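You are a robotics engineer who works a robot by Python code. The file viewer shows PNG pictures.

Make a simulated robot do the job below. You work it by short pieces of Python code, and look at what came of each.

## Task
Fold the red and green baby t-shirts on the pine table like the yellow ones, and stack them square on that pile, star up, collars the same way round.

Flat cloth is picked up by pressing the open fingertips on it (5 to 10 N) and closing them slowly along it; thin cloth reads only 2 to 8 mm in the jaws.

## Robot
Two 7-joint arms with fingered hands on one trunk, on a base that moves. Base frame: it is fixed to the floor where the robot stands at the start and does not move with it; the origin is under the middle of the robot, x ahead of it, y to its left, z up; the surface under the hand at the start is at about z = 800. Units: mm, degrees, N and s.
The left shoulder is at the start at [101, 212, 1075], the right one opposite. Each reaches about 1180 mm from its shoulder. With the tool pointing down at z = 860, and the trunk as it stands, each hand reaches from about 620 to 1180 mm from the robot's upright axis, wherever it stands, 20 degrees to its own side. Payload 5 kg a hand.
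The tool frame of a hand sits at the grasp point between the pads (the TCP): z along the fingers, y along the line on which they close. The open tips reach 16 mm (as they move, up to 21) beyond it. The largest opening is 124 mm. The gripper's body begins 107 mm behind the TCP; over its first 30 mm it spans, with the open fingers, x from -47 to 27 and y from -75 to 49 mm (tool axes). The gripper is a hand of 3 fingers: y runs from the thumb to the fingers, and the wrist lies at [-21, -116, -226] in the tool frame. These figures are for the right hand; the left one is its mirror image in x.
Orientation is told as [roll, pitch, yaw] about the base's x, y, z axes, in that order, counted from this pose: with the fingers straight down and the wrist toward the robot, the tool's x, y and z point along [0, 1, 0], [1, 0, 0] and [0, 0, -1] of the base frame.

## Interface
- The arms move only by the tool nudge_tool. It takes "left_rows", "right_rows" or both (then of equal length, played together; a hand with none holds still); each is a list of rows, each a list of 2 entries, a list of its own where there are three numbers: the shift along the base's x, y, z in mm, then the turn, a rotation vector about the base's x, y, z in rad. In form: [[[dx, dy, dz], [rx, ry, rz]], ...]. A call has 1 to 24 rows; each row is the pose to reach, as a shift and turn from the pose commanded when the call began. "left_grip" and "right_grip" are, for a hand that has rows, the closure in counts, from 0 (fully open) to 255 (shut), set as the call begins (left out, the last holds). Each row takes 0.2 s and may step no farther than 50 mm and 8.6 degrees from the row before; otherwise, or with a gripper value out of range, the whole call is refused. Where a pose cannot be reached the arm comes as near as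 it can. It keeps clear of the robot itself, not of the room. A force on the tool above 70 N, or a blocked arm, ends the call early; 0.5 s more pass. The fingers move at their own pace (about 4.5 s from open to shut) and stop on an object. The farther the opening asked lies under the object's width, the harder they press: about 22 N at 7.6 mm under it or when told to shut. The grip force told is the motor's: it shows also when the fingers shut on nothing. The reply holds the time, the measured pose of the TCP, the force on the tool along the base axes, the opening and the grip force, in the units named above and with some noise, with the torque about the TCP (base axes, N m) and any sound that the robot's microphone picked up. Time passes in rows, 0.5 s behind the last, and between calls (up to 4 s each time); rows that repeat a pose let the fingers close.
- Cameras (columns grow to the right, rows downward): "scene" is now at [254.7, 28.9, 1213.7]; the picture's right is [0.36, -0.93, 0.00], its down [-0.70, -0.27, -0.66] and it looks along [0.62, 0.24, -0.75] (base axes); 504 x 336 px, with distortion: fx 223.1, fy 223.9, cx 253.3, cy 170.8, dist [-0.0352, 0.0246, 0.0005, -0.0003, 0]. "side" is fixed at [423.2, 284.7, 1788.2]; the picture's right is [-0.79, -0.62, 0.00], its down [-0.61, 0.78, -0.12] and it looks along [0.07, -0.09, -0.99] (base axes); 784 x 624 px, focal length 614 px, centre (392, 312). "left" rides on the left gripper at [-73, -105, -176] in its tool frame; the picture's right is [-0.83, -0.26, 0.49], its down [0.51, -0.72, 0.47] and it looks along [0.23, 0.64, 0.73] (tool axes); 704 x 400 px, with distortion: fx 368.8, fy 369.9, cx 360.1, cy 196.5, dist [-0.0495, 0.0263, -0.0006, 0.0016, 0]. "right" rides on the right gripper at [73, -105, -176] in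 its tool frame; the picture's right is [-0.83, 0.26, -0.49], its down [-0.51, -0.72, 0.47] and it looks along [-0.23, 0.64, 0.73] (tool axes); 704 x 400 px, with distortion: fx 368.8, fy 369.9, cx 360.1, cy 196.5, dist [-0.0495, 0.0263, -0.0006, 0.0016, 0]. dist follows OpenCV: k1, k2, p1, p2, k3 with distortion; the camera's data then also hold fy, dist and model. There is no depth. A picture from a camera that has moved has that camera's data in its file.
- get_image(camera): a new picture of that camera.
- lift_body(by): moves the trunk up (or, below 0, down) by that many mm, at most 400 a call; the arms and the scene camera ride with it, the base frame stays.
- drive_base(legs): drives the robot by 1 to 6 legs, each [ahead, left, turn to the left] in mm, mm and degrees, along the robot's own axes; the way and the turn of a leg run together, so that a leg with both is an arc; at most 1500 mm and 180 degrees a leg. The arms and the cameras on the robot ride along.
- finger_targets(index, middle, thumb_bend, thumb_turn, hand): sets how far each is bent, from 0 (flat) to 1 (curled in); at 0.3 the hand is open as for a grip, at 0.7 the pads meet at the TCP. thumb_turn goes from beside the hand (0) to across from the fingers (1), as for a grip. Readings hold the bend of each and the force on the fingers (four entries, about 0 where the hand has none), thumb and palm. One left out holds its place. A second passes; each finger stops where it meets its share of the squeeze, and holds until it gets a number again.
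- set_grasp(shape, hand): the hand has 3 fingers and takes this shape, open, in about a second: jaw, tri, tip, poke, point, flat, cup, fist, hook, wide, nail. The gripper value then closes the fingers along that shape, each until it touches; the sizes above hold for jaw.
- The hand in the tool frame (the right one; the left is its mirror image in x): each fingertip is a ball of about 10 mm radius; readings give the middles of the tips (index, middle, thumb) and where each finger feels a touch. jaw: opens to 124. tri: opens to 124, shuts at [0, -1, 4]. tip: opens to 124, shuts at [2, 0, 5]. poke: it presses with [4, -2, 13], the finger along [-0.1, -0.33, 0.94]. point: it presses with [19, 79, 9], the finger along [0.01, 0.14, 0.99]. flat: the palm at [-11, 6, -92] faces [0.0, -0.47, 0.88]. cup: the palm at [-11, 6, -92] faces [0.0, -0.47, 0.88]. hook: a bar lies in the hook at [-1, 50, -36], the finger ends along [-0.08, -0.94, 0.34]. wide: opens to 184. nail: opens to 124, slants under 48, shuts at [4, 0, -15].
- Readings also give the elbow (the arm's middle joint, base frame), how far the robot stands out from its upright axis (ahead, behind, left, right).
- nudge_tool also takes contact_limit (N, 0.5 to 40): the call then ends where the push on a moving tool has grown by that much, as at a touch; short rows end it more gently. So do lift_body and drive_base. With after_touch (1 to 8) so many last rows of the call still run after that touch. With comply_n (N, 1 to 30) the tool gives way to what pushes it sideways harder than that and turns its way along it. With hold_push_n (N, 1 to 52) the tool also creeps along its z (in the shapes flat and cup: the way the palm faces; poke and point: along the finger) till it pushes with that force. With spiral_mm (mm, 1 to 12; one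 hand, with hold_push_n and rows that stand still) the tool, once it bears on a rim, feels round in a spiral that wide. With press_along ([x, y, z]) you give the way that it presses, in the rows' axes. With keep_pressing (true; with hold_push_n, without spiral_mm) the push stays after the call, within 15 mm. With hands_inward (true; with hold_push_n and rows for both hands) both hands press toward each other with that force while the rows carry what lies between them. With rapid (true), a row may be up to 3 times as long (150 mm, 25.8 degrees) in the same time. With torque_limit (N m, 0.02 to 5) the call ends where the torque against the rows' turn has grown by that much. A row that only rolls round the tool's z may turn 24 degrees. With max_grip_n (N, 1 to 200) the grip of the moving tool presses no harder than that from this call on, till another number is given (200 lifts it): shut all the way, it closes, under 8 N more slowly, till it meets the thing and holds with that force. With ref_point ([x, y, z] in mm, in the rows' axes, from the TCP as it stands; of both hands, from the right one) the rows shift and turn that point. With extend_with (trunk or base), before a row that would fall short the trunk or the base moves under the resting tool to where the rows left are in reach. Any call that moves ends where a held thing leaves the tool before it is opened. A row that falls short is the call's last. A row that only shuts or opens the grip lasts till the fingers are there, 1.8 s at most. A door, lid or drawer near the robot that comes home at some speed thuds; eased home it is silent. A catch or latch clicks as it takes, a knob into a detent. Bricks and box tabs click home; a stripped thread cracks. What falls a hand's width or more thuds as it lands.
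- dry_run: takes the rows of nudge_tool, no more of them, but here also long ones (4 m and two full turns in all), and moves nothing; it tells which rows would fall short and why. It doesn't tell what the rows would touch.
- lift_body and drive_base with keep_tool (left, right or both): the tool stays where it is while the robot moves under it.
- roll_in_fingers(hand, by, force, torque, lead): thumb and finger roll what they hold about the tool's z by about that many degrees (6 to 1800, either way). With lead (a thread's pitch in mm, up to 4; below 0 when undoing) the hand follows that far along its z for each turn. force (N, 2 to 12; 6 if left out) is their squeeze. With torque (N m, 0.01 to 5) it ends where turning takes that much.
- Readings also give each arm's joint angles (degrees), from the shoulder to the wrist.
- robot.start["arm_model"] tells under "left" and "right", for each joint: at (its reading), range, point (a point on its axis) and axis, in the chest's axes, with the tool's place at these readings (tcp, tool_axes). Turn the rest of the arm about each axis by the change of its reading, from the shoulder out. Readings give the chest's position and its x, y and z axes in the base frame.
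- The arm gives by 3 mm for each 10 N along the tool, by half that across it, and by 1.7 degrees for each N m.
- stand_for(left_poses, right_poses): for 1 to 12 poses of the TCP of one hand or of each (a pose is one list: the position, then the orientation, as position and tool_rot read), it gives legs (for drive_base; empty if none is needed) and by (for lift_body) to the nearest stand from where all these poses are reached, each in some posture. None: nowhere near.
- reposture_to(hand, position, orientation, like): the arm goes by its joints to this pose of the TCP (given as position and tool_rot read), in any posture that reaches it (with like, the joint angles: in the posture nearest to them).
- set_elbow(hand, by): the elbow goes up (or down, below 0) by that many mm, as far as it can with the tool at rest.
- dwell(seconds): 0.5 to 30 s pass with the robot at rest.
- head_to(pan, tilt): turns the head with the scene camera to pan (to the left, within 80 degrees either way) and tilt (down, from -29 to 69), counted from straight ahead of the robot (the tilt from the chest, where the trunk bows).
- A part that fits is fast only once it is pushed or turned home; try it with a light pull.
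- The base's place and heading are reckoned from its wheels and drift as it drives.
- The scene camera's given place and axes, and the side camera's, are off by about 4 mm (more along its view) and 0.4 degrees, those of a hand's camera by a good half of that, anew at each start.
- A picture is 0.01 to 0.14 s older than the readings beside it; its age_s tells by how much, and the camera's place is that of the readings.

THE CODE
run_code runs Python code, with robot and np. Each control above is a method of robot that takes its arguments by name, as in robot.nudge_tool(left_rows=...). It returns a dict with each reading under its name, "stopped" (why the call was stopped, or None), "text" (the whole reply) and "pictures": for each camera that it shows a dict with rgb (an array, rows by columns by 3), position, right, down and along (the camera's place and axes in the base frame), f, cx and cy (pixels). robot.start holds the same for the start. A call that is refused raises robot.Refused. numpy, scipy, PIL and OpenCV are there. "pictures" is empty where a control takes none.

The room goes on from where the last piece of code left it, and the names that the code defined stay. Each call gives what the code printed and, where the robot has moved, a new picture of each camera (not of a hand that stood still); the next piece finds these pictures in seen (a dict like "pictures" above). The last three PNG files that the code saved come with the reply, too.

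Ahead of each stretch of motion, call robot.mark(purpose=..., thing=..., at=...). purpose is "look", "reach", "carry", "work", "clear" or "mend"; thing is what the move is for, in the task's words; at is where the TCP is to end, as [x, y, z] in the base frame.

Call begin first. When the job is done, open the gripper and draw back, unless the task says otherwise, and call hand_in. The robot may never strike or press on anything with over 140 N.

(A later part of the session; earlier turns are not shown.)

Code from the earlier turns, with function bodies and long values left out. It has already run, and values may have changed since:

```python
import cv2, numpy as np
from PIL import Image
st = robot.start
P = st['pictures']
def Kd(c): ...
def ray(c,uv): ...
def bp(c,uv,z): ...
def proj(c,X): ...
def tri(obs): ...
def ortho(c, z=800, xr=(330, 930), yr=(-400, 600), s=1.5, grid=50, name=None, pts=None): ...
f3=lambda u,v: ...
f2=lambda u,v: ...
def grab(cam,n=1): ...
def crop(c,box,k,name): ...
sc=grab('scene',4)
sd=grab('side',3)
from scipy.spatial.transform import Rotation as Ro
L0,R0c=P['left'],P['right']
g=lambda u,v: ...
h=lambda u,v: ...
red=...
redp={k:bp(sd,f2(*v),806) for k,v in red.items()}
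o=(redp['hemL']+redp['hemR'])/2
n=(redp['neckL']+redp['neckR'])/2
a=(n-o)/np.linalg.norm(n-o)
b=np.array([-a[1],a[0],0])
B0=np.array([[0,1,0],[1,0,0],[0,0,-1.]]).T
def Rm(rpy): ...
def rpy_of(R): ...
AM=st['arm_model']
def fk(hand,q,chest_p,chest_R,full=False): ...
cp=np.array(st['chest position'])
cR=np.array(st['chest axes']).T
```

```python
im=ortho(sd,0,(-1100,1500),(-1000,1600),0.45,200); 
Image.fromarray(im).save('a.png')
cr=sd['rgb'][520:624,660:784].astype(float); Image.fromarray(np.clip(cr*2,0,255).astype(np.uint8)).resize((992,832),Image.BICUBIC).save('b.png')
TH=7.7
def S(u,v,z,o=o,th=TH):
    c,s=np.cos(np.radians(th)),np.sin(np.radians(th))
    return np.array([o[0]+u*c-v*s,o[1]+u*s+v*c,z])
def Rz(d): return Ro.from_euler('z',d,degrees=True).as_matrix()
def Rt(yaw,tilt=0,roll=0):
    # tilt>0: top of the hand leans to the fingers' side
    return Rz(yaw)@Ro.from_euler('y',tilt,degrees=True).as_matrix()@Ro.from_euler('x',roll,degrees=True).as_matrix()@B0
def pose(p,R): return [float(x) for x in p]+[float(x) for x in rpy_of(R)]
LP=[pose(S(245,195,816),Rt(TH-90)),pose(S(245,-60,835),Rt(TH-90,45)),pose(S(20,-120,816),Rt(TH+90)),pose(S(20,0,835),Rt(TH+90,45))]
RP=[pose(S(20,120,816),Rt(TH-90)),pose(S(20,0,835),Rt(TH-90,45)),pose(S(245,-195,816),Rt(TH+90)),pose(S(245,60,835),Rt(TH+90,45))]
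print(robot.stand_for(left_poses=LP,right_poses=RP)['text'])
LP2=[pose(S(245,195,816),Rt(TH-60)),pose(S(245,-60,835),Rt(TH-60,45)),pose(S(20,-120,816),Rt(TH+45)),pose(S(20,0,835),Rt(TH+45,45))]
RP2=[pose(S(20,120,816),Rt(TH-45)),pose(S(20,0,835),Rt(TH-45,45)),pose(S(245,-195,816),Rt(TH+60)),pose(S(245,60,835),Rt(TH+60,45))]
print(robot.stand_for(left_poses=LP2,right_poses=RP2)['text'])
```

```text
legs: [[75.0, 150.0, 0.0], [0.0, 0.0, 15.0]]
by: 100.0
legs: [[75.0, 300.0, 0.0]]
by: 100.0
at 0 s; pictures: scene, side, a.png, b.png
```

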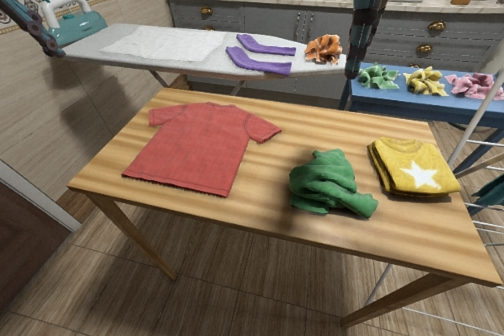

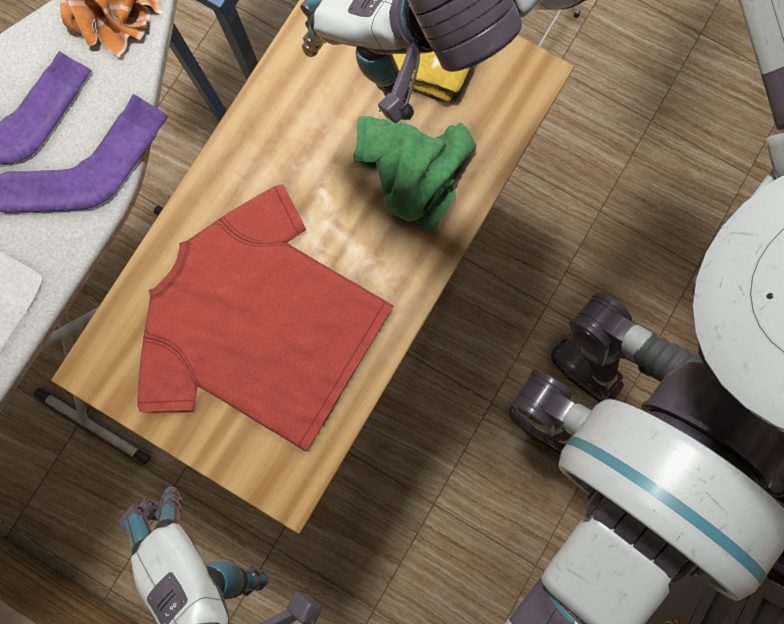

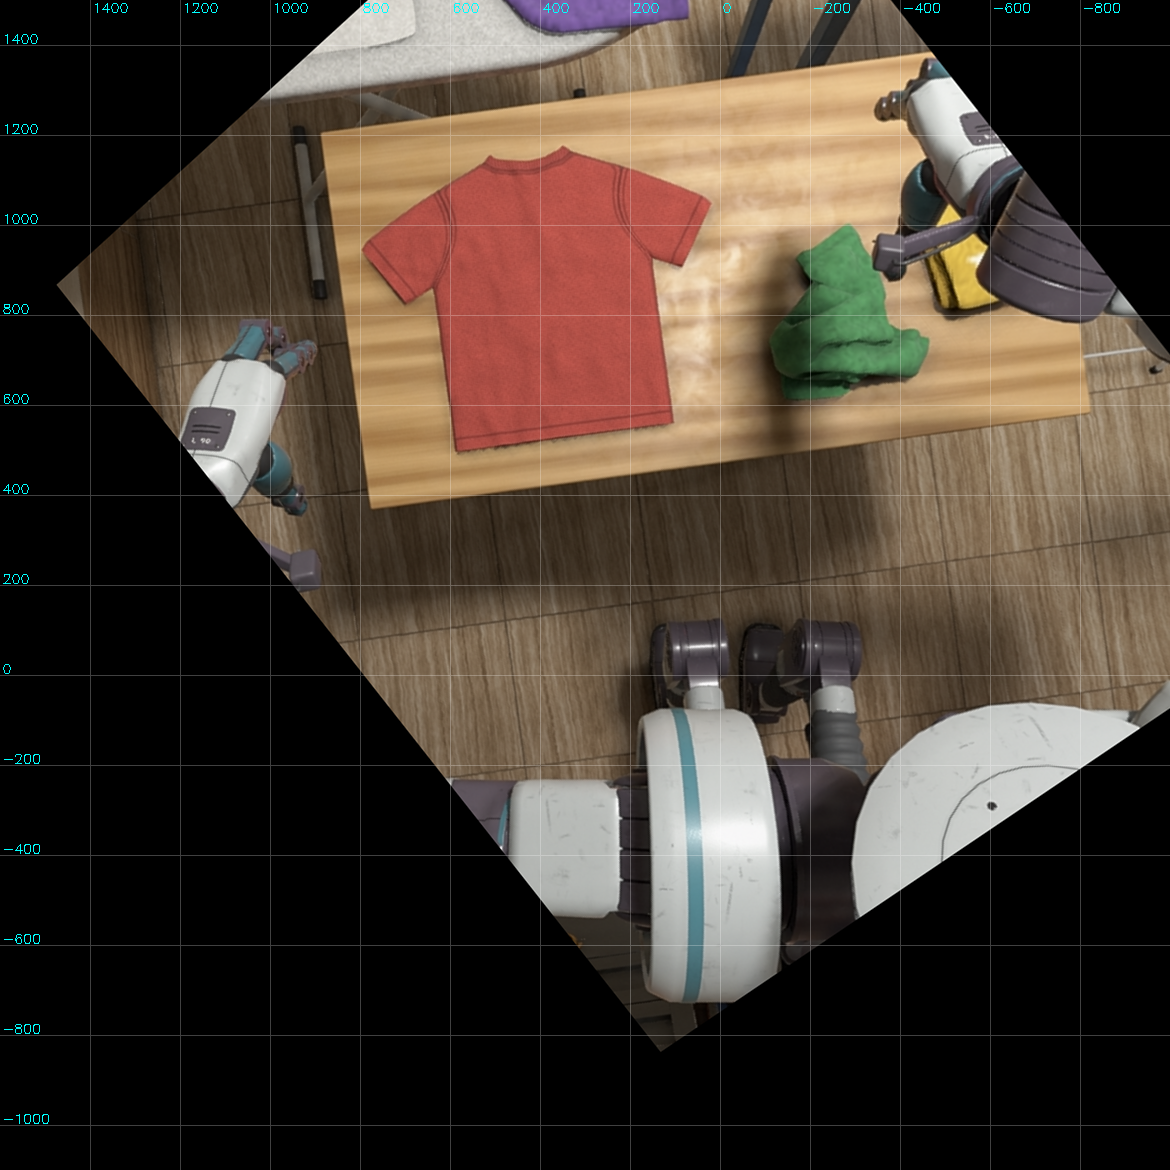

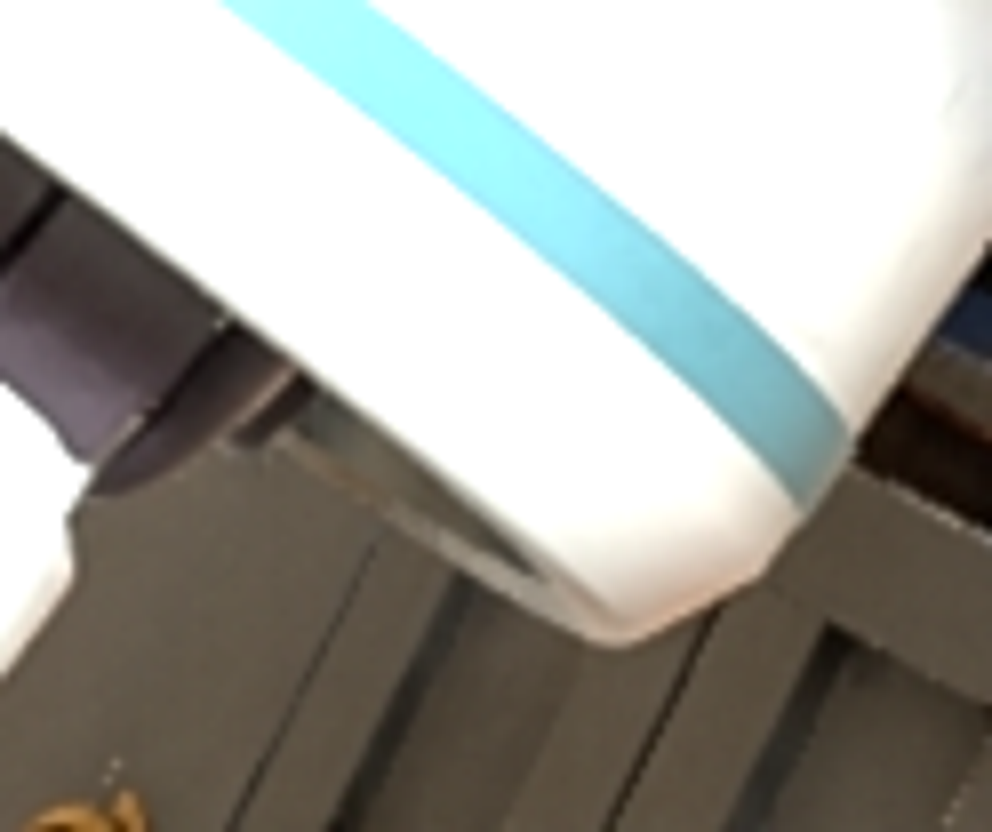

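```python
def rod(ax,a):
    x,y,z=ax;c=np.cos(a);s=np.sin(a);C=1-c
    return np.array([[c+x*x*C,x*y*C-z*s,x*z*C+y*s],[y*x*C+z*s,c+y*y*C,y*z*C-x*s],[z*x*C-y*s,z*y*C+x*s,c+z*z*C]])
MD={}
for hd in AM:
    m=AM[hd]; ax=np.array(m['axis']); ax/=np.linalg.norm(ax,axis=1,keepdims=True)
    U,_,V=np.linalg.svd(np.array(m['tool_axes']).T)
    MD[hd]=(np.array(m['point']),ax,np.array(m['at']),np.array(m['tcp']),U@V,np.array(m['range']))
def fkj(hd,q):
    p,ax,at,tcp,TA,rg=MD[hd]; R=np.eye(3);t=np.zeros(3);ps=np.zeros((7,3));As=np.zeros((7,3))
    for i in range(7):
        ps[i]=R@p[i]+t; As[i]=R@ax[i]; Ri=rod(ax[i],np.radians(q[i]-at[i])); t=t+R@(p[i]-Ri@p[i]); R=R@Ri
    T=R@tcp+t
    J=np.vstack([np.cross(As,T-ps).T/300,As.T])
    return T,R@TA,J,ps
def ik(hd,p,R,q0,chest,it=40):
    cp,cR=chest; p=cR.T@(p-cp); R=cR.T@R; rg=MD[hd][5]; q=np.array(q0,float); mid=rg.mean(1); hw=(rg[:,1]-rg[:,0])/2
    for k in range(it):
        T,A,J,ps=fkj(hd,q); e=np.r_[(p-T)/300,Ro.from_matrix(R@A.T).as_rotvec()]
        Ji=J.T@np.linalg.inv(J@J.T+1e-3*np.eye(6))
        n=(q-mid)/hw; gr=-(n**5)*0.5 if k<it-6 else 0*n
        dq=Ji@e+(np.eye(7)-Ji@J)@gr
        dq*=min(1,0.35/(np.abs(dq).max()+1e-9)); q=np.clip(q+np.degrees(dq),rg[:,0],rg[:,1])
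    T,A,J,ps=fkj(hd,q); e=np.r_[(p-T)/300,Ro.from_matrix(R@A.T).as_rotvec()]
    return q,np.linalg.norm(e),np.minimum(q-rg[:,0],rg[:,1]-q).min(),cp+ps@cR.T
def chest_at(x,y,hdg,dz,bow,cx=85):
    Z=Rz(hdg); return (np.array([x,y,1087+dz])+Z@np.array([cx,0,0]), Z@Ro.from_euler('y',bow,degrees=True).as_matrix())
seed={'left':[60,60,0,110,80,-80,20],'right':[60,60,0,110,80,-80,20]}
import itertools,time
t0=time.time()
def best(hd,p,R,ch):
    out=[]
    for s in ([16,70,65,110,85,-90,17],[100,50,-30,110,75,-90,60],[60,60,0,90,80,-60,-60],[90,70,0,90,80,-60,120]):
        q,e,m,ps=ik(hd,p,R,s,ch,30)
        out.append((m if e<0.01 else -e*100,q,ps[3]))
    return max(out,key=lambda x:x[0])
for (x,y,dz,bow,cx) in [(0,200,0,36.7,85),(0,200,150,25,60),(0,200,300,5,10),(0,260,300,5,10),(-80,220,150,25,60)]:
    ch=chest_at(x,y,TH,dz,bow,cx)
    print((x,y,dz),[round(best('left',np.array(p[:3]),Rm(p[3:]),ch)[0]) for p in LP],[round(best('right',np.array(p[:3]),Rm(p[3:]),ch)[0]) for p in RP],'|',[round(best('left',np.array(p[:3]),Rm(p[3:]),ch)[0]) for p in LP2],[round(best('right',np.array(p[:3]),Rm(p[3:]),ch)[0]) for p in RP2])
print(time.time()-t0)
```

```text
(0, 200, 0) [34, 22, -14, -2] [-11, -20, 37, 21] | [39, 21, 10, 15] [11, 19, 36, 20]
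(0, 200, 150) [39, 28, -33, 11] [-25, 2, 42, 25] | [47, 27, 8, 21] [10, 26, 44, 25]
(0, 200, 300) [41, 29, -5, 22] [-9, 15, 46, 16] | [59, 27, 13, 35] [9, 34, 59, 12]
(0, 260, 300) [44, 23, -12, 17] [-12, 18, 44, 25] | [61, 21, 10, 34] [11, 35, 61, 23]
(-80, 220, 150) [37, 27, -19, 14] [-17, 11, 38, 23] | [51, 25, 11, 32] [11, 33, 52, 21]
1.5961496829986572
at 0 s; pictures: none, as the robot has not moved
```

```python
print('wall base',bp(sc,[f3(245,672),f3(5,945),f3(575,268)],0).round(0))
def show(r,keys=('position','tool_rot','ft_force','finger_gap','gripper_force','finger forces','joint angles')):
    print('t',r['t'],'stopped',r['stopped'])
    for hd in ('left','right'):
        if hd+'_position' in r: print(' ',hd,*[f"{k}={np.round(r[hd+'_'+k],1).tolist()}" for k in keys if hd+'_'+k in r])
STATE=dict(st)
def upd(r):
    STATE.update({k:v for k,v in r.items() if k!='pictures'}); return r
robot.mark(purpose='reach',thing='red t-shirt',at=[697,543,830])
r=upd(robot.lift_body(by=250,keep_tool='both')); print(r['text'])
```

```text
wall base [[ 476. 1235.    0.]
 [  11. 1178.    0.]
 [2103. 1472.    0.]]
t: 4.5
left_position: [476.8, 558.3, 1036.7]
left_tool_rot: [-0.1, 0.2, 0.0]
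left_ft_force: [-0.4, 0.1, 0.0]
left_moment: [-0.03, -0.07, -0.02]
left_finger_gap: 123.8
left_gripper_force: 0.1
left_shape: jaw
left_bend: [0.3, 0.3, 0.3, 0.97]
left_finger forces: [0.1, 0.1, 0.1, 0.0, 0.0, 0.0]
left_fingertips: [[-9.5, 71.3, 3.8], [15.9, 71.9, 5.8], [0.1, -72.4, 2.0]]
left_joint angles: [-2.0, 50.7, 39.5, 124.6, 60.0, -84.2, 6.2]
left_elbow: [-26.0, 596.0, 1050.2]
right_position: [694.0, 5.0, 1061.1]
right_tool_rot: [-0.2, 0.2, -0.3]
right_ft_force: [0.0, -0.3, 0.0]
right_moment: [0.05, 0.03, 0.04]
right_finger_gap: 123.8
right_gripper_force: 0.1
right_shape: jaw
right_bend: [0.3, 0.3, 0.3, 0.97]
right_finger forces: [0.1, 0.0, 0.0, 0.0, 0.1, 0.0]
right_fingertips: [[9.1, 70.9, 3.9], [-16.2, 72.1, 4.1], [-0.1, -71.7, 2.4]]
right_joint angles: [110.5, 32.5, -99.0, 112.2, 52.6, -77.8, 86.4]
right_elbow: [463.9, -439.0, 1347.0]
trunk travel left (down, up): [-514.0, 50.0]
robot x, y, heading: [2.6, 0.6, 0.0]
stands out: [790.0, 260.0, 680.0, 520.0]
chest position: [22.5, -0.1, 1334.8]
chest axes: [[0.9548, 0.0, -0.2974], [0.0001, 1.0, 0.0001], [0.2974, -0.0001, 0.9548]]
head pan, tilt: [21.4, 48.6]
at 5 s; pictures: scene, side
```

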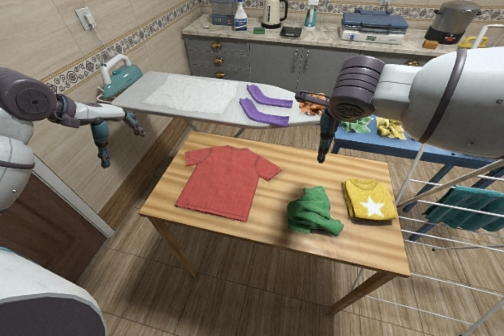

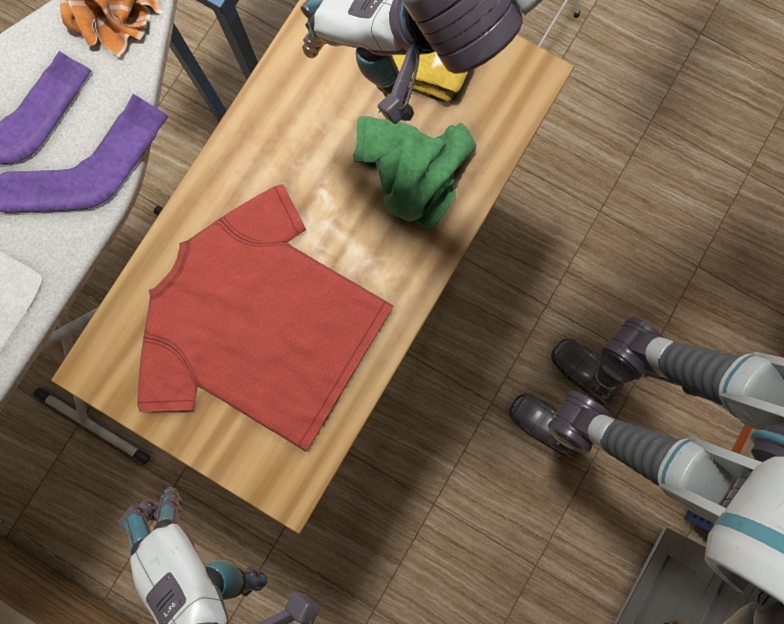

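```python
sd=seen['side']
print(bp(sd,[(665,528),(617,622),(742,440),(690,518),(512,405),(553,345),(575,450)],0).round(0))
print(bp(sd,[(665,528),(617,622)],80).round(0))
crop(sd,(490,300,784,624),4,'a.png')
```

```text
[[-431.  127.    0.]
 [-472.  415.    0.]
 [-464. -208.   -0.]
 [-471.   61.    0.]
 [ 113.  120.    0.]
 [ 123.  -93.    0.]
 [-105.  110.    0.]]
[[-393.  134.   80.]
 [-432.  409.   80.]]
at 5 s; pictures: a.png
```

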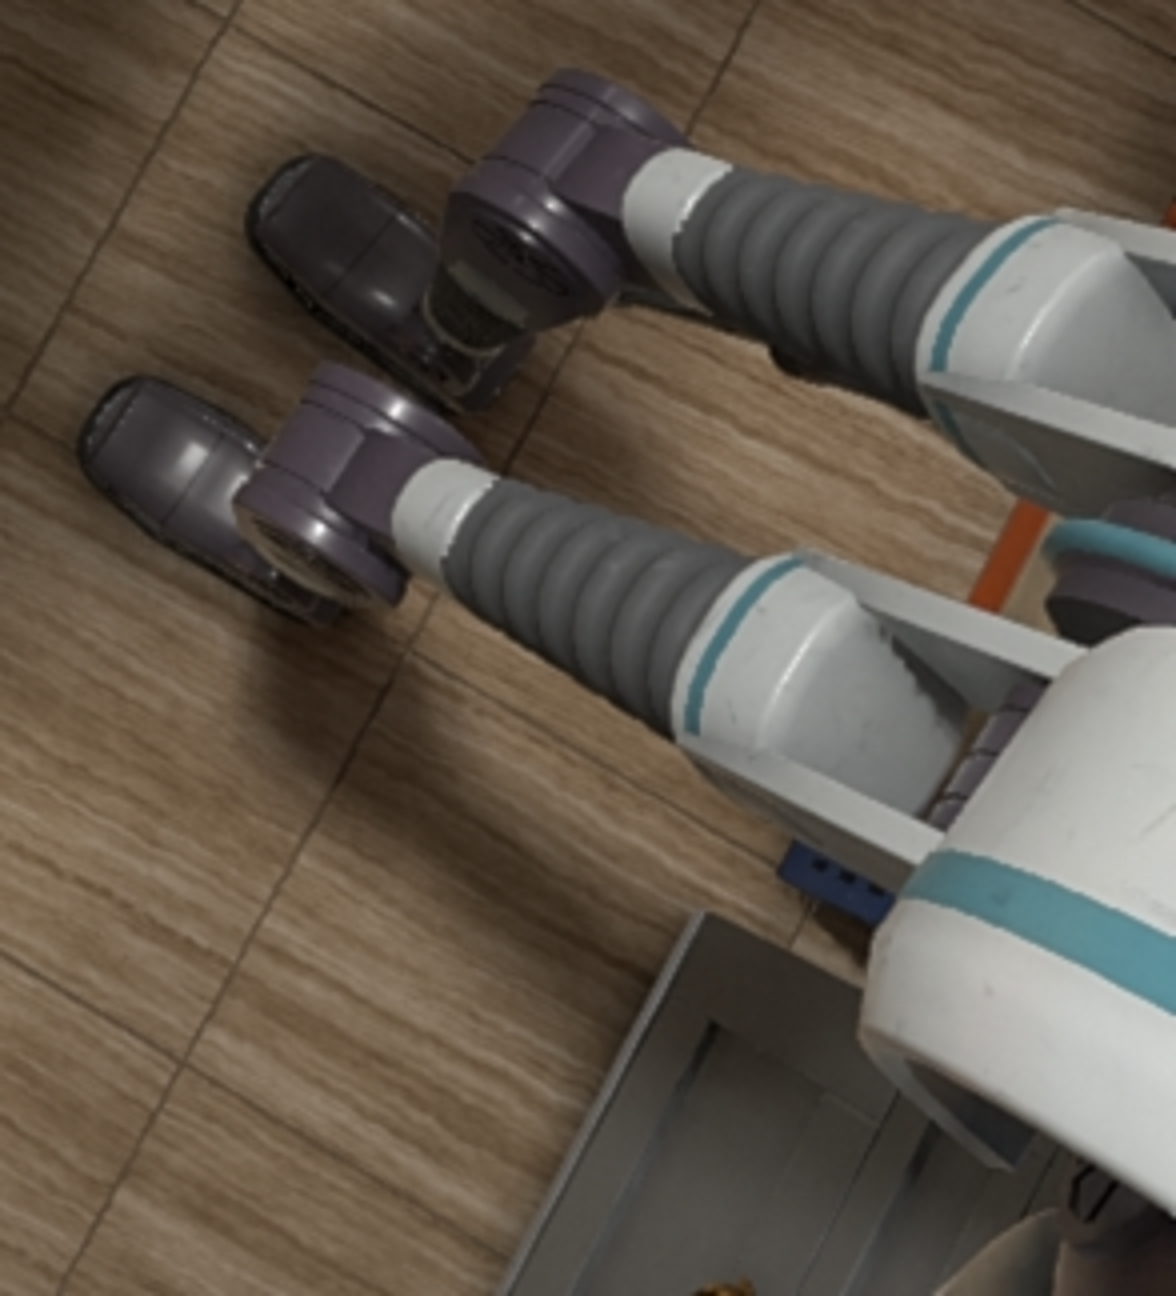

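```python
r=upd(robot.drive_base(legs=[[0,220,7.7]])); show(r); print(r['robot x, y, heading'],r['chest position'],r['chest axes'])
r=upd(robot.head_to(pan=0,tilt=50)); print(r['head pan, tilt'])
```

```text
t 6.9 stopped None
  left position=[381.9, 843.0, 1037.5] tool_rot=[-0.2, 0.1, 7.7] ft_force=[-0.1, 0.3, -0.3] finger_gap=123.8 gripper_force=0.0 finger forces=[0.0, 0.0, 0.0, 0.1, 0.0, 0.1] joint angles=[-1.9, 50.7, 39.6, 124.6, 60.1, -84.2, 6.2]
  right position=[671.3, 324.1, 1063.8] tool_rot=[-0.3, 0.0, 7.4] ft_force=[0.0, 0.5, -0.1] finger_gap=123.8 gripper_force=0.0 finger forces=[0.1, 0.0, 0.1, 0.0, 0.1, 0.0] joint angles=[110.6, 32.5, -98.9, 112.2, 52.7, -77.9, 86.4]
[-17.4, 224.9, 7.9] [5.9, 229.4, 1335.0] [[0.9463, 0.1275, -0.297], [-0.1341, 0.991, -0.0021], [0.2941, 0.0418, 0.9549]]
[0.0, 50.0]
at 8 s; pictures: scene, right, left, side
```

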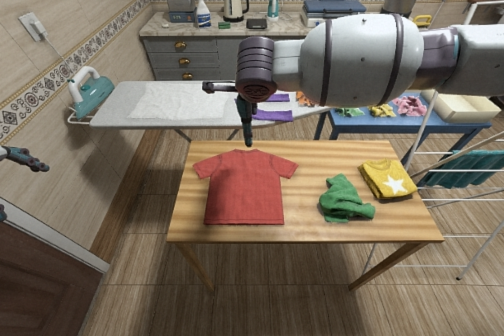

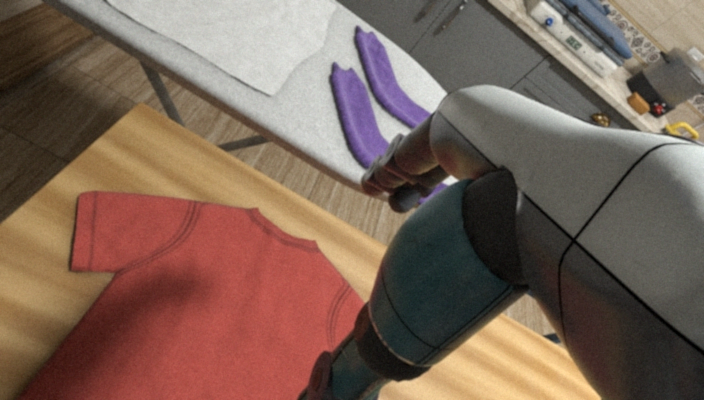

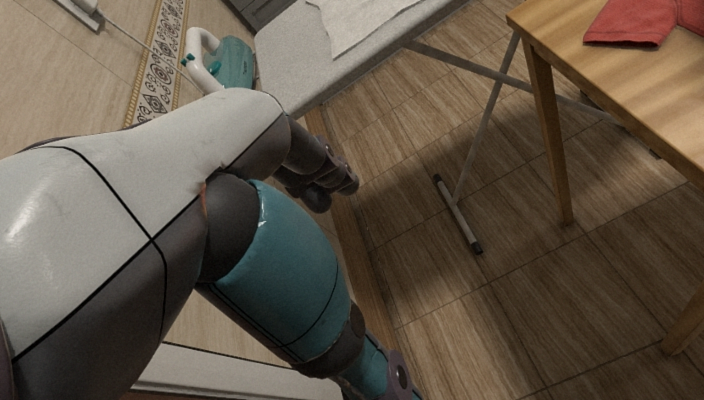

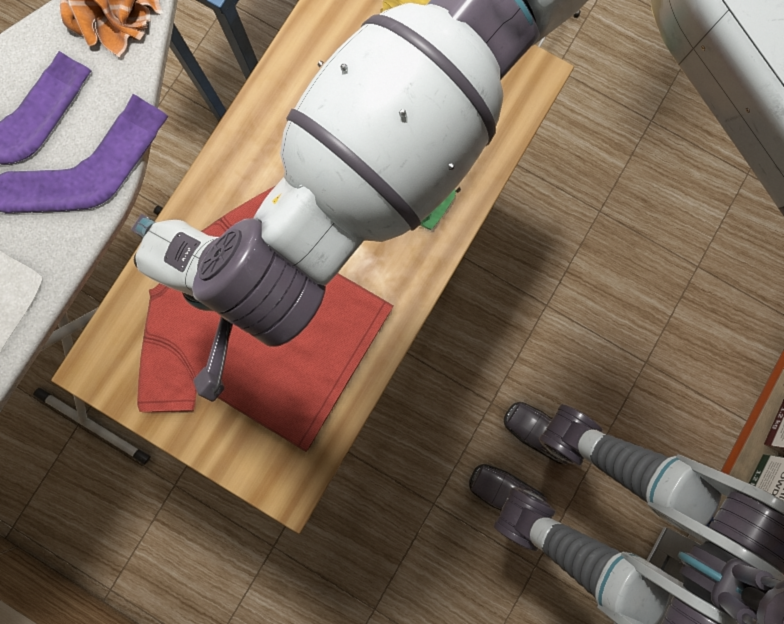

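```python
from scipy.spatial.transform import Slerp
def cur(hd): return np.array(STATE[hd+'_position'],float),Rm(STATE[hd+'_tool_rot'])
def G(gap): return int(np.clip(round(255*(1-gap/124)),0,255))
def dense(wp,n=30):
    ps=[];Rs=[]
    for (p0,R0),(p1,R1) in zip(wp[:-1],wp[1:]):
        rv=Ro.from_matrix(R1@R0.T).as_rotvec()
        for t in np.arange(n)/n: ps.append(p0+(p1-p0)*t); Rs.append(Ro.from_rotvec(rv*t).as_matrix()@R0)
    ps.append(wp[-1][0]);Rs.append(wp[-1][1]); return np.array(ps),np.array(Rs)
def plan(left=None,right=None,step=45,ang=8,smooth=True,start=None):
    """way points (p,R), same count for both hands -> poses per row"""
    D={}
    for hd,w in (('left',left),('right',right)):
        if w is None: continue
        s0=start[hd] if start else cur(hd)
        ps,Rs=dense([s0]+[(np.array(p,float),R) for p,R in w])
        if smooth and len(w)>1:
            from scipy.ndimage import gaussian_filter1d as gf
            k=24; ext=np.vstack([2*ps[0]-ps[k:0:-1],ps,2*ps[-1]-ps[-2:-k-2:-1]]); ps=gf(ext,5,axis=0)[k:-k]
        D[hd]=(ps,Rs)
    cost=0
    for ps,Rs in D.values():
        dp=np.linalg.norm(np.diff(ps,axis=0),axis=1)/step
        da=np.degrees(Ro.from_matrix(Rs[1:]@Rs[:-1].transpose(0,2,1)).magnitude())/ang
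        cost=np.maximum(cost,np.maximum(dp,da))
    c=np.r_[0,np.cumsum(cost+1e-9)]; n=max(1,int(np.ceil(c[-1]))); idx=np.interp(np.arange(1,n+1)/n*c[-1],c,np.arange(len(c)))
    out={}
    for hd,(ps,Rs) in D.items():
        sl=Slerp(np.arange(len(ps)),Ro.from_matrix(Rs)); ii=np.clip(idx,0,len(ps)-1)
        out[hd]=list(zip(np.stack([np.interp(ii,np.arange(len(ps)),ps[:,k]) for k in range(3)],1),sl(ii).as_matrix()))
    return out
def torows(poses,base):
    p0,R0=base
    return [[[round(float(x),2) for x in p-p0],[round(float(x),5) for x in Ro.from_matrix(R@R0.T).as_rotvec()]] for p,R in poses]
def dry(pl):
    kw={}
    for hd,ps in pl.items():
        if len(ps)>24: ps=[ps[i] for i in np.linspace(0,len(ps)-1,24).round().astype(int)]
        kw[hd+'_rows']=torows(ps,cur(hd))
    r=robot.dry_run(**kw); print('dry:',r['text']); return r
def play(pl,lg=None,rg=None,quiet=False,**kw):
    n=len(next(iter(pl.values()))); base={hd:cur(hd) for hd in pl}; i=0
    k=int(np.ceil(n/24)); sz=int(np.ceil(n/k))
    while i<n:
        a={hd+'_rows':torows(ps[i:i+sz],base[hd]) for hd,ps in pl.items()}
        if i==0:
            if lg is not None: a['left_grip']=lg
            if rg is not None: a['right_grip']=rg
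        r=upd(robot.nudge_tool(**a,**kw))
        base={hd:ps[min(i+sz,n)-1] for hd,ps in pl.items()}; i+=sz
        if r['stopped']: break
    if not quiet: show(r)
    return r
def cat(*pls):
    return {hd:sum([list(p[hd]) for p in pls],[]) for hd in pls[0]}
def ends(pl): return {hd:ps[-1] for hd,ps in pl.items()}
pts=list(redp.values())
Image.fromarray(np.hstack([ortho(seen['right'],806,(400,900),(100,620),1.5,pts=pts),ortho(seen['scene'],806,(400,900),(100,620),1.5,pts=pts)])).save('a.png')
ortho(seen['left'],806,(550,900),(400,650),2.5,pts=pts,name='b.png')
pl=plan(left=[(S(235,190,900),Rt(TH-75)),(S(235,190,840),Rt(TH-75))],right=[(S(25,112,900),Rt(TH-45)),(S(25,112,840),Rt(TH-45))])
print(len(pl['left'])); dry(pl);
```

```text
12
dry: every row is in reach
left fingertips at the last pose, as now bent (base frame): [[707.0, 469.0, 836.0], [731.0, 478.0, 835.0], [660.0, 604.0, 838.0]]
right fingertips at the last pose, as now bent (base frame): [[552.0, 397.0, 836.0], [538.0, 376.0, 835.0], [433.0, 476.0, 838.0]]
at 8 s; pictures: scene, side, a.png, b.png
```

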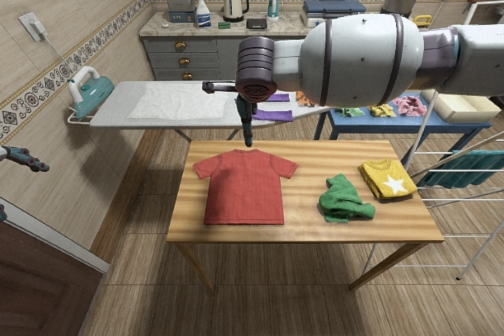

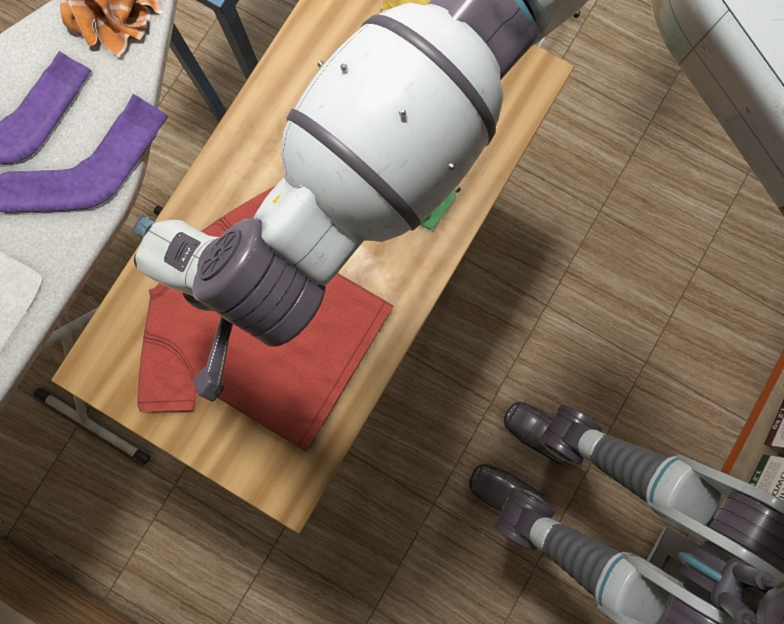

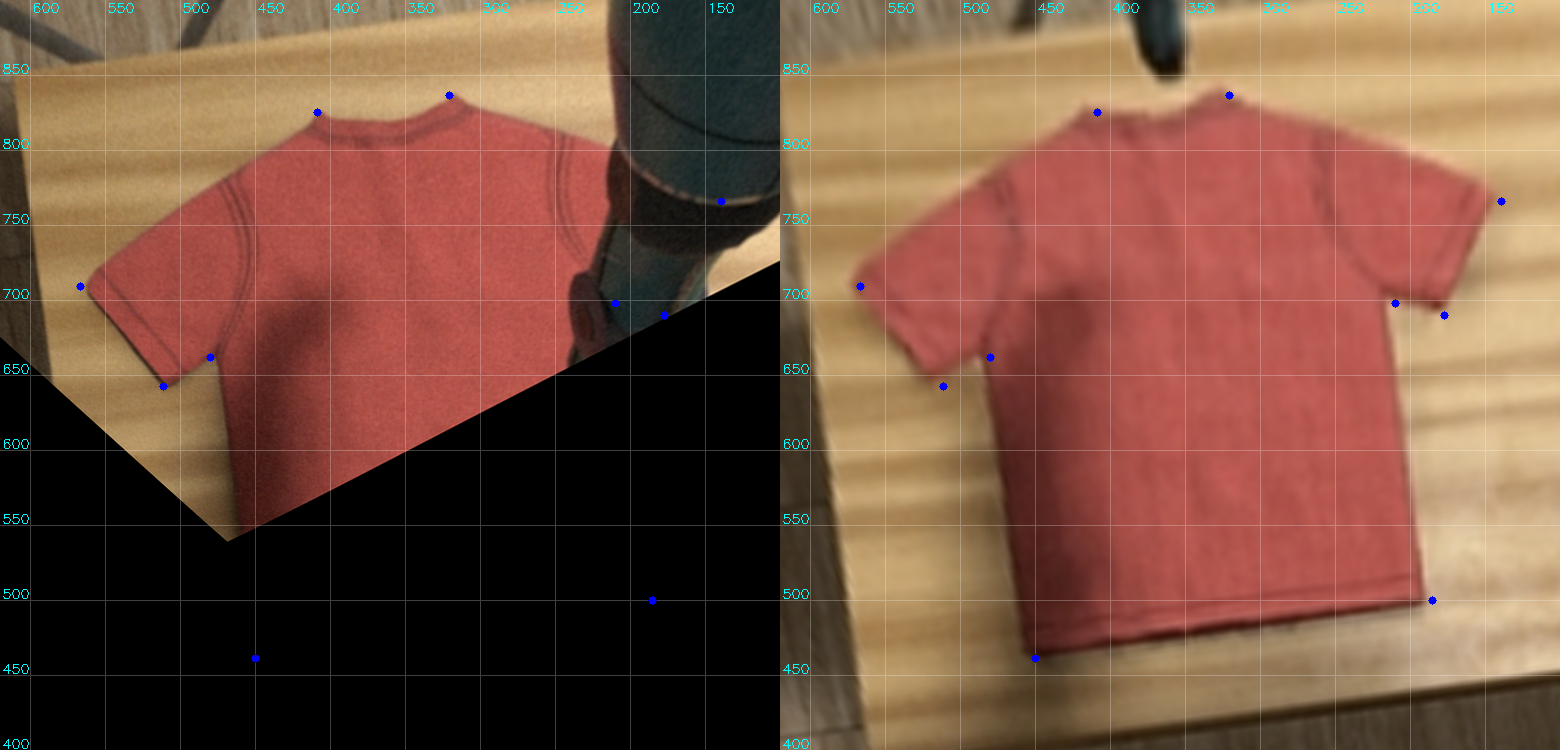

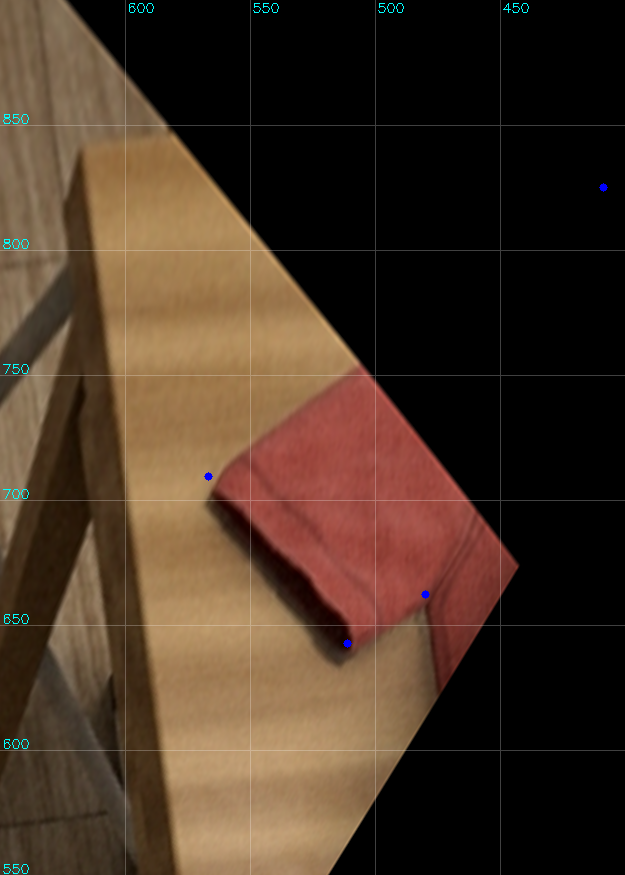

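```python
o=o+np.array([-2,-2,0])
def S(u,v,z):
    c,s=np.cos(np.radians(TH)),np.sin(np.radians(TH))
    return np.array([o[0]+u*c-v*s,o[1]+u*s+v*c,z])
def UV(p):
    c,s=np.cos(np.radians(TH)),np.sin(np.radians(TH)); d=np.array(p)[...,:2]-o[:2]
    return np.stack([d[...,0]*c+d[...,1]*s,-d[...,0]*s+d[...,1]*c],-1)
def tips(hd):
    p,R=cur(hd); return p+np.array(STATE[hd+'_fingertips'])@R.T
pl=plan(left=[(S(245,185,915),Rt(TH-80)),(S(253,178,842),Rt(TH-90))],right=[(S(30,105,915),Rt(TH-42)),(S(24,110,842),Rt(TH-45))],step=40,ang=7)
dry(pl)
robot.mark(purpose='reach',thing='red t-shirt, left sleeve and hem corner',at=S(253,178,820).tolist())
r=play(pl,lg=G(36),rg=G(33))
for hd in ('left','right'): print(STATE[hd+'_fingertips'],UV(tips(hd)).round(0).tolist(),tips(hd)[:,2].round(0))
```

```text
dry: every row is in reach
left fingertips at the last pose, as now bent (base frame): [[706.0, 455.0, 838.0], [731.0, 457.0, 837.0], [696.0, 598.0, 840.0]]
right fingertips at the last pose, as now bent (base frame): [[550.0, 393.0, 838.0], [535.0, 372.0, 837.0], [430.0, 472.0, 840.0]]
t 12.1 stopped None
  left position=[706.2, 527.0, 841.7] tool_rot=[0.1, 0.0, -82.4] ft_force=[-0.2, 0.0, 0.1] finger_gap=35.0 gripper_force=0.0 finger forces=[0.0, 0.0, 0.0, 0.1, 0.0, 0.1] joint angles=[58.9, 28.9, -32.0, 71.6, 76.9, -86.8, -71.6]
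  right position=[488.7, 428.6, 842.2] tool_rot=[0.0, 0.0, -37.1] ft_force=[0.0, -0.2, -0.1] finger_gap=33.2 gripper_force=0.1 finger forces=[0.1, 0.1, 0.0, 0.0, 0.0, 0.1] joint angles=[91.3, 4.9, -107.7, 103.7, 50.2, -107.8, 147.9]
[[-7.3, 28.4, 4.2], [15.1, 28.2, 4.7], [-0.3, -29.8, 4.2]] [[246.0, 151.0], [269.0, 151.0], [253.0, 209.0]] [837. 837. 837.]
[[7.7, 26.4, 5.7], [-14.5, 25.4, 4.2], [-0.4, -28.2, 3.3]] [[49.0, 98.0], [33.0, 83.0], [5.0, 130.0]] [836. 838. 839.]
at 12 s; pictures: scene, right, left, side
```

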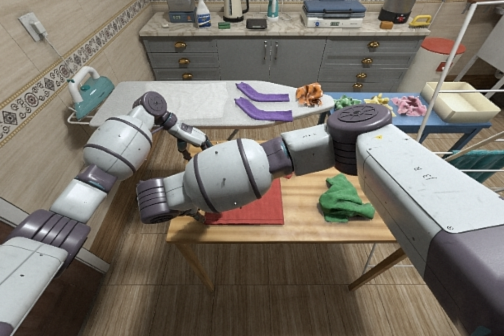

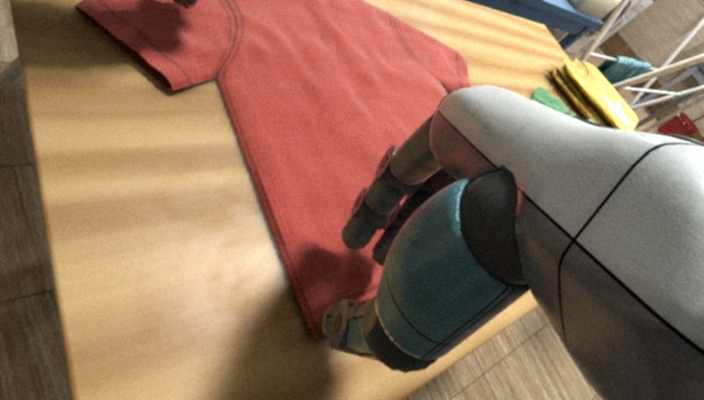

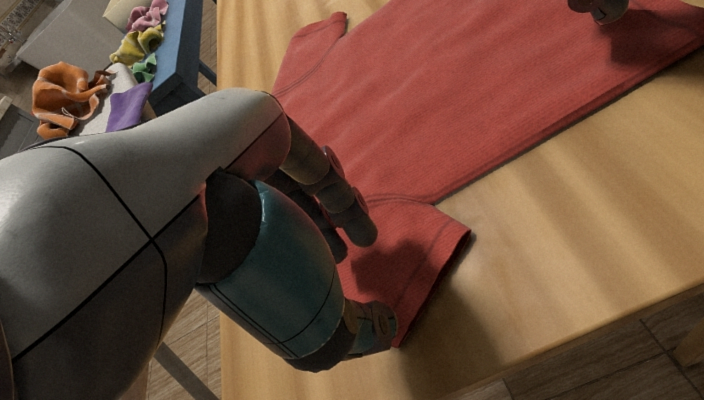

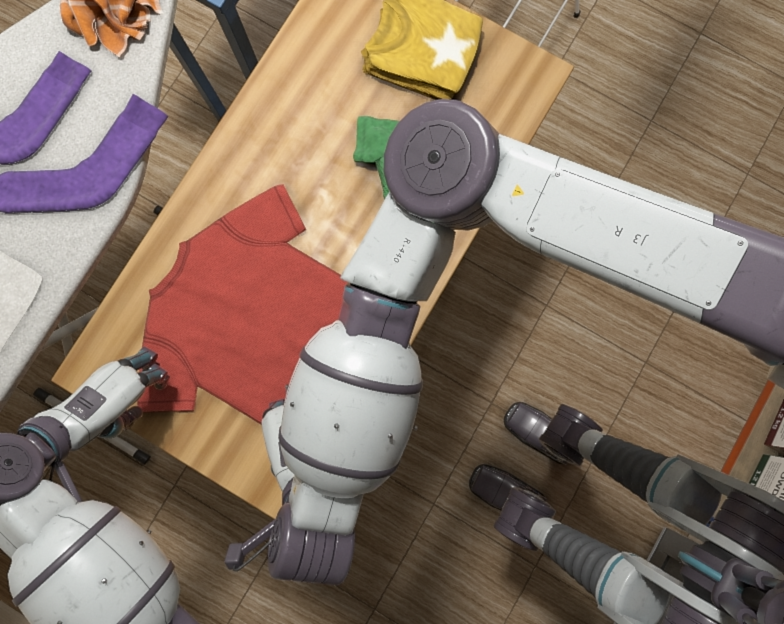

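```python
sdp=grab('side',3)
ortho(sdp,838,(580,860),(-320,-40),3.5,20,name='b.png')
ims=[]
for hd in ('left','right'):
    c=seen[hd]; im=cv2.resize(c['rgb'],None,fx=2,fy=2,interpolation=cv2.INTER_CUBIC)
    im=np.clip(im*1.4,0,255).astype(np.uint8)
    for t in tips(hd):
        for z,col in ((t[2],(0,255,0)),(805,(0,0,255))):
            u=proj(c,[t[0],t[1],z])*2+.5; cv2.circle(im,(int(u[0]),int(u[1])),4,col,-1)
    ims.append(im[300:800,450:1050])
Image.fromarray(np.hstack(ims)).save('a.png')
print(UV(bp(seen['left'],[(400,345),(471,230),(433,205)],805)).round(0), UV(bp(seen['right'],[(314,338),(218,80),(172,91)],805)).round(0))
```

```text
[[257. 214.]
 [188. 169.]
 [201. 139.]] [[  4. 135.]
 [202. 137.]
 [191. 172.]]
at 12 s; pictures: b.png, a.png
```

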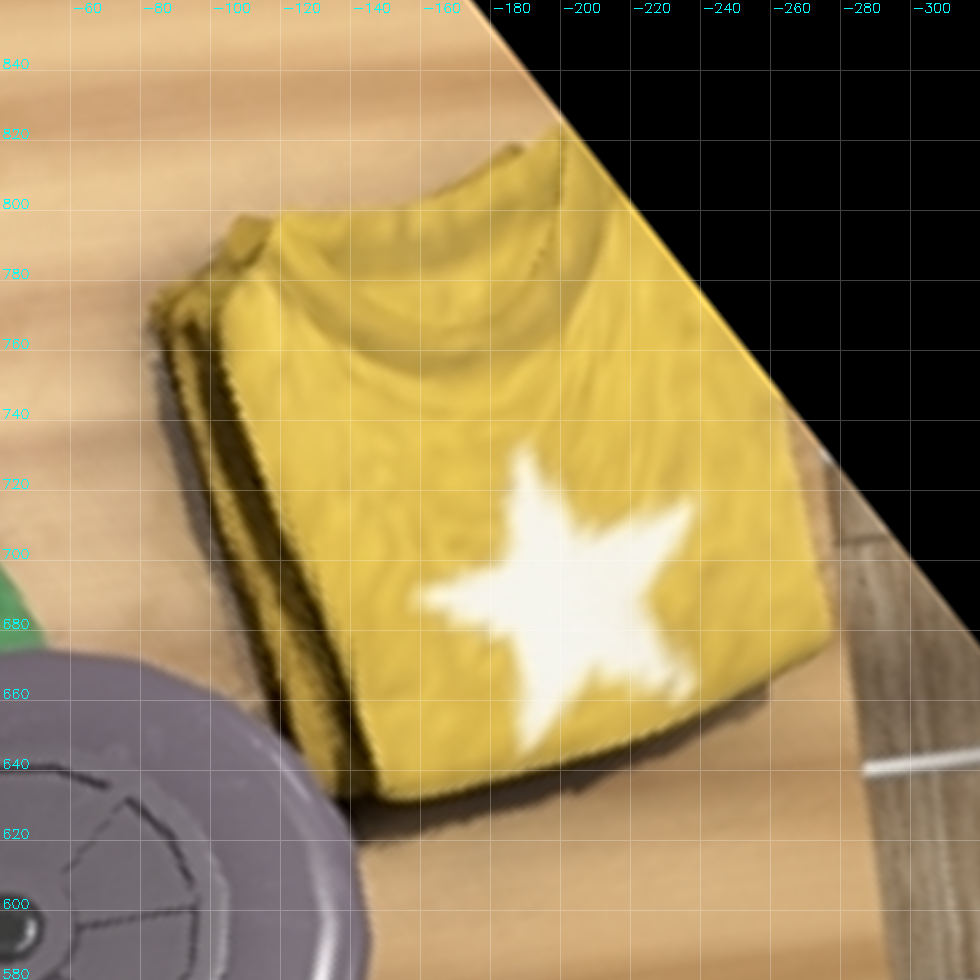

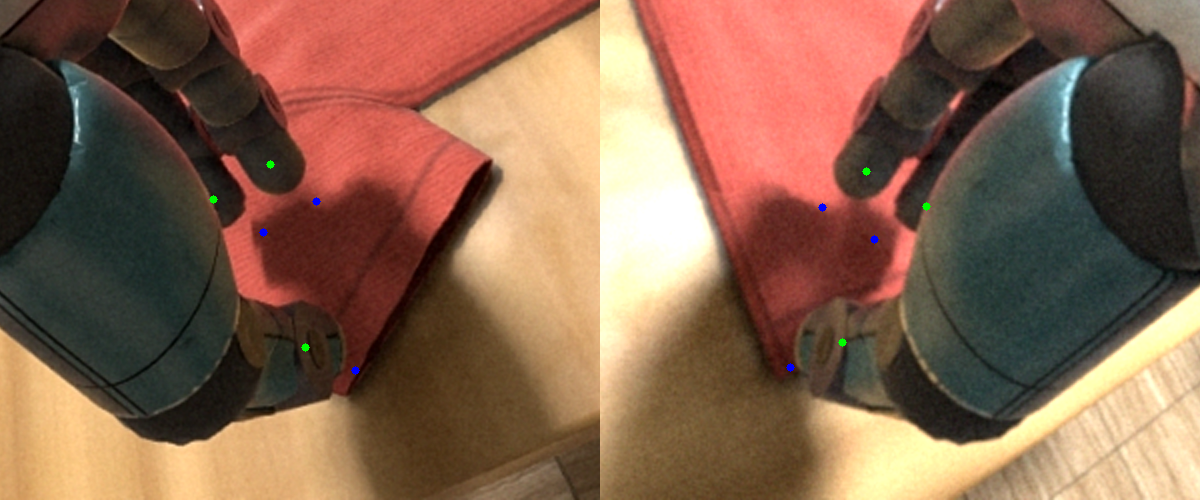

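```python
pl=plan(left=[(S(255,174,824),Rt(TH-90))],right=[(S(27,108,824),Rt(TH-45,-1.5))],step=12)
r=play(pl,quiet=True)
Z=[[0,0,0],[0,0,0]]
r=upd(robot.nudge_tool(left_rows=[Z]*5,right_rows=[Z]*5,hold_push_n=7)); print(r['text'])
```

```text
t: 15.0
left_position: [707.6, 521.5, 813.4]
left_tool_rot: [0.3, 0.1, -82.4]
left_ft_force: [0.5, 0.7, 8.1]
left_mean force: [0.04, 0.21, 2.34]
left_moment: [0.05, -0.08, 0.04]
left_finger_gap: 35.4
left_gripper_force: 0.0
left_shape: jaw
left_bend: [0.58, 0.58, 0.58, 1.0]
left_finger forces: [0.0, 0.1, 0.0, 0.1, 0.0, 0.0]
left_fingertips: [[-8.1, 27.3, 5.1], [15.1, 28.2, 4.7], [-0.3, -29.8, 4.2]]
left_joint angles: [58.0, 27.6, -32.5, 69.1, 75.9, -84.8, -73.7]
left_elbow: [272.9, 682.1, 1022.0]
right_position: [489.3, 426.0, 816.2]
right_tool_rot: [-0.1, -1.2, -37.5]
right_ft_force: [-0.2, -0.1, 8.8]
right_mean force: [0.15, 0.2, 3.39]
right_moment: [0.1, 0.2, 0.02]
right_finger_gap: 34.3
right_gripper_force: 0.0
right_shape: jaw
right_bend: [0.6, 0.59, 0.59, 1.0]
right_finger forces: [0.0, 0.0, 0.1, 0.1, 0.6, 0.1]
right_fingertips: [[7.7, 26.4, 5.7], [-14.5, 25.4, 4.2], [-0.2, -27.0, 2.9]]
right_touch: [-, -, [5.9, -31.2, 15.3]]
right_joint angles: [89.3, 4.2, -109.3, 101.5, 47.9, -107.3, 148.2]
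right_elbow: [503.2, 78.0, 1170.0]
left joints allow a turn about the tool's z of: [110.0, -50.0]
right joints allow a turn about the tool's z of: [30.0, -360.0]
trunk travel left (down, up): [-514.0, 50.0]
robot x, y, heading: [-18.2, 226.0, 7.9]
stands out: [830.0, 260.0, 510.0, 290.0]
chest position: [5.4, 225.5, 1335.3]
chest axes: [[0.9468, 0.1278, -0.2953], [-0.1337, 0.991, 0.0003], [0.2927, 0.0392, 0.9554]]
head pan, tilt: [0.0, 50.0]
at 15 s; pictures: scene, right, left, side
```

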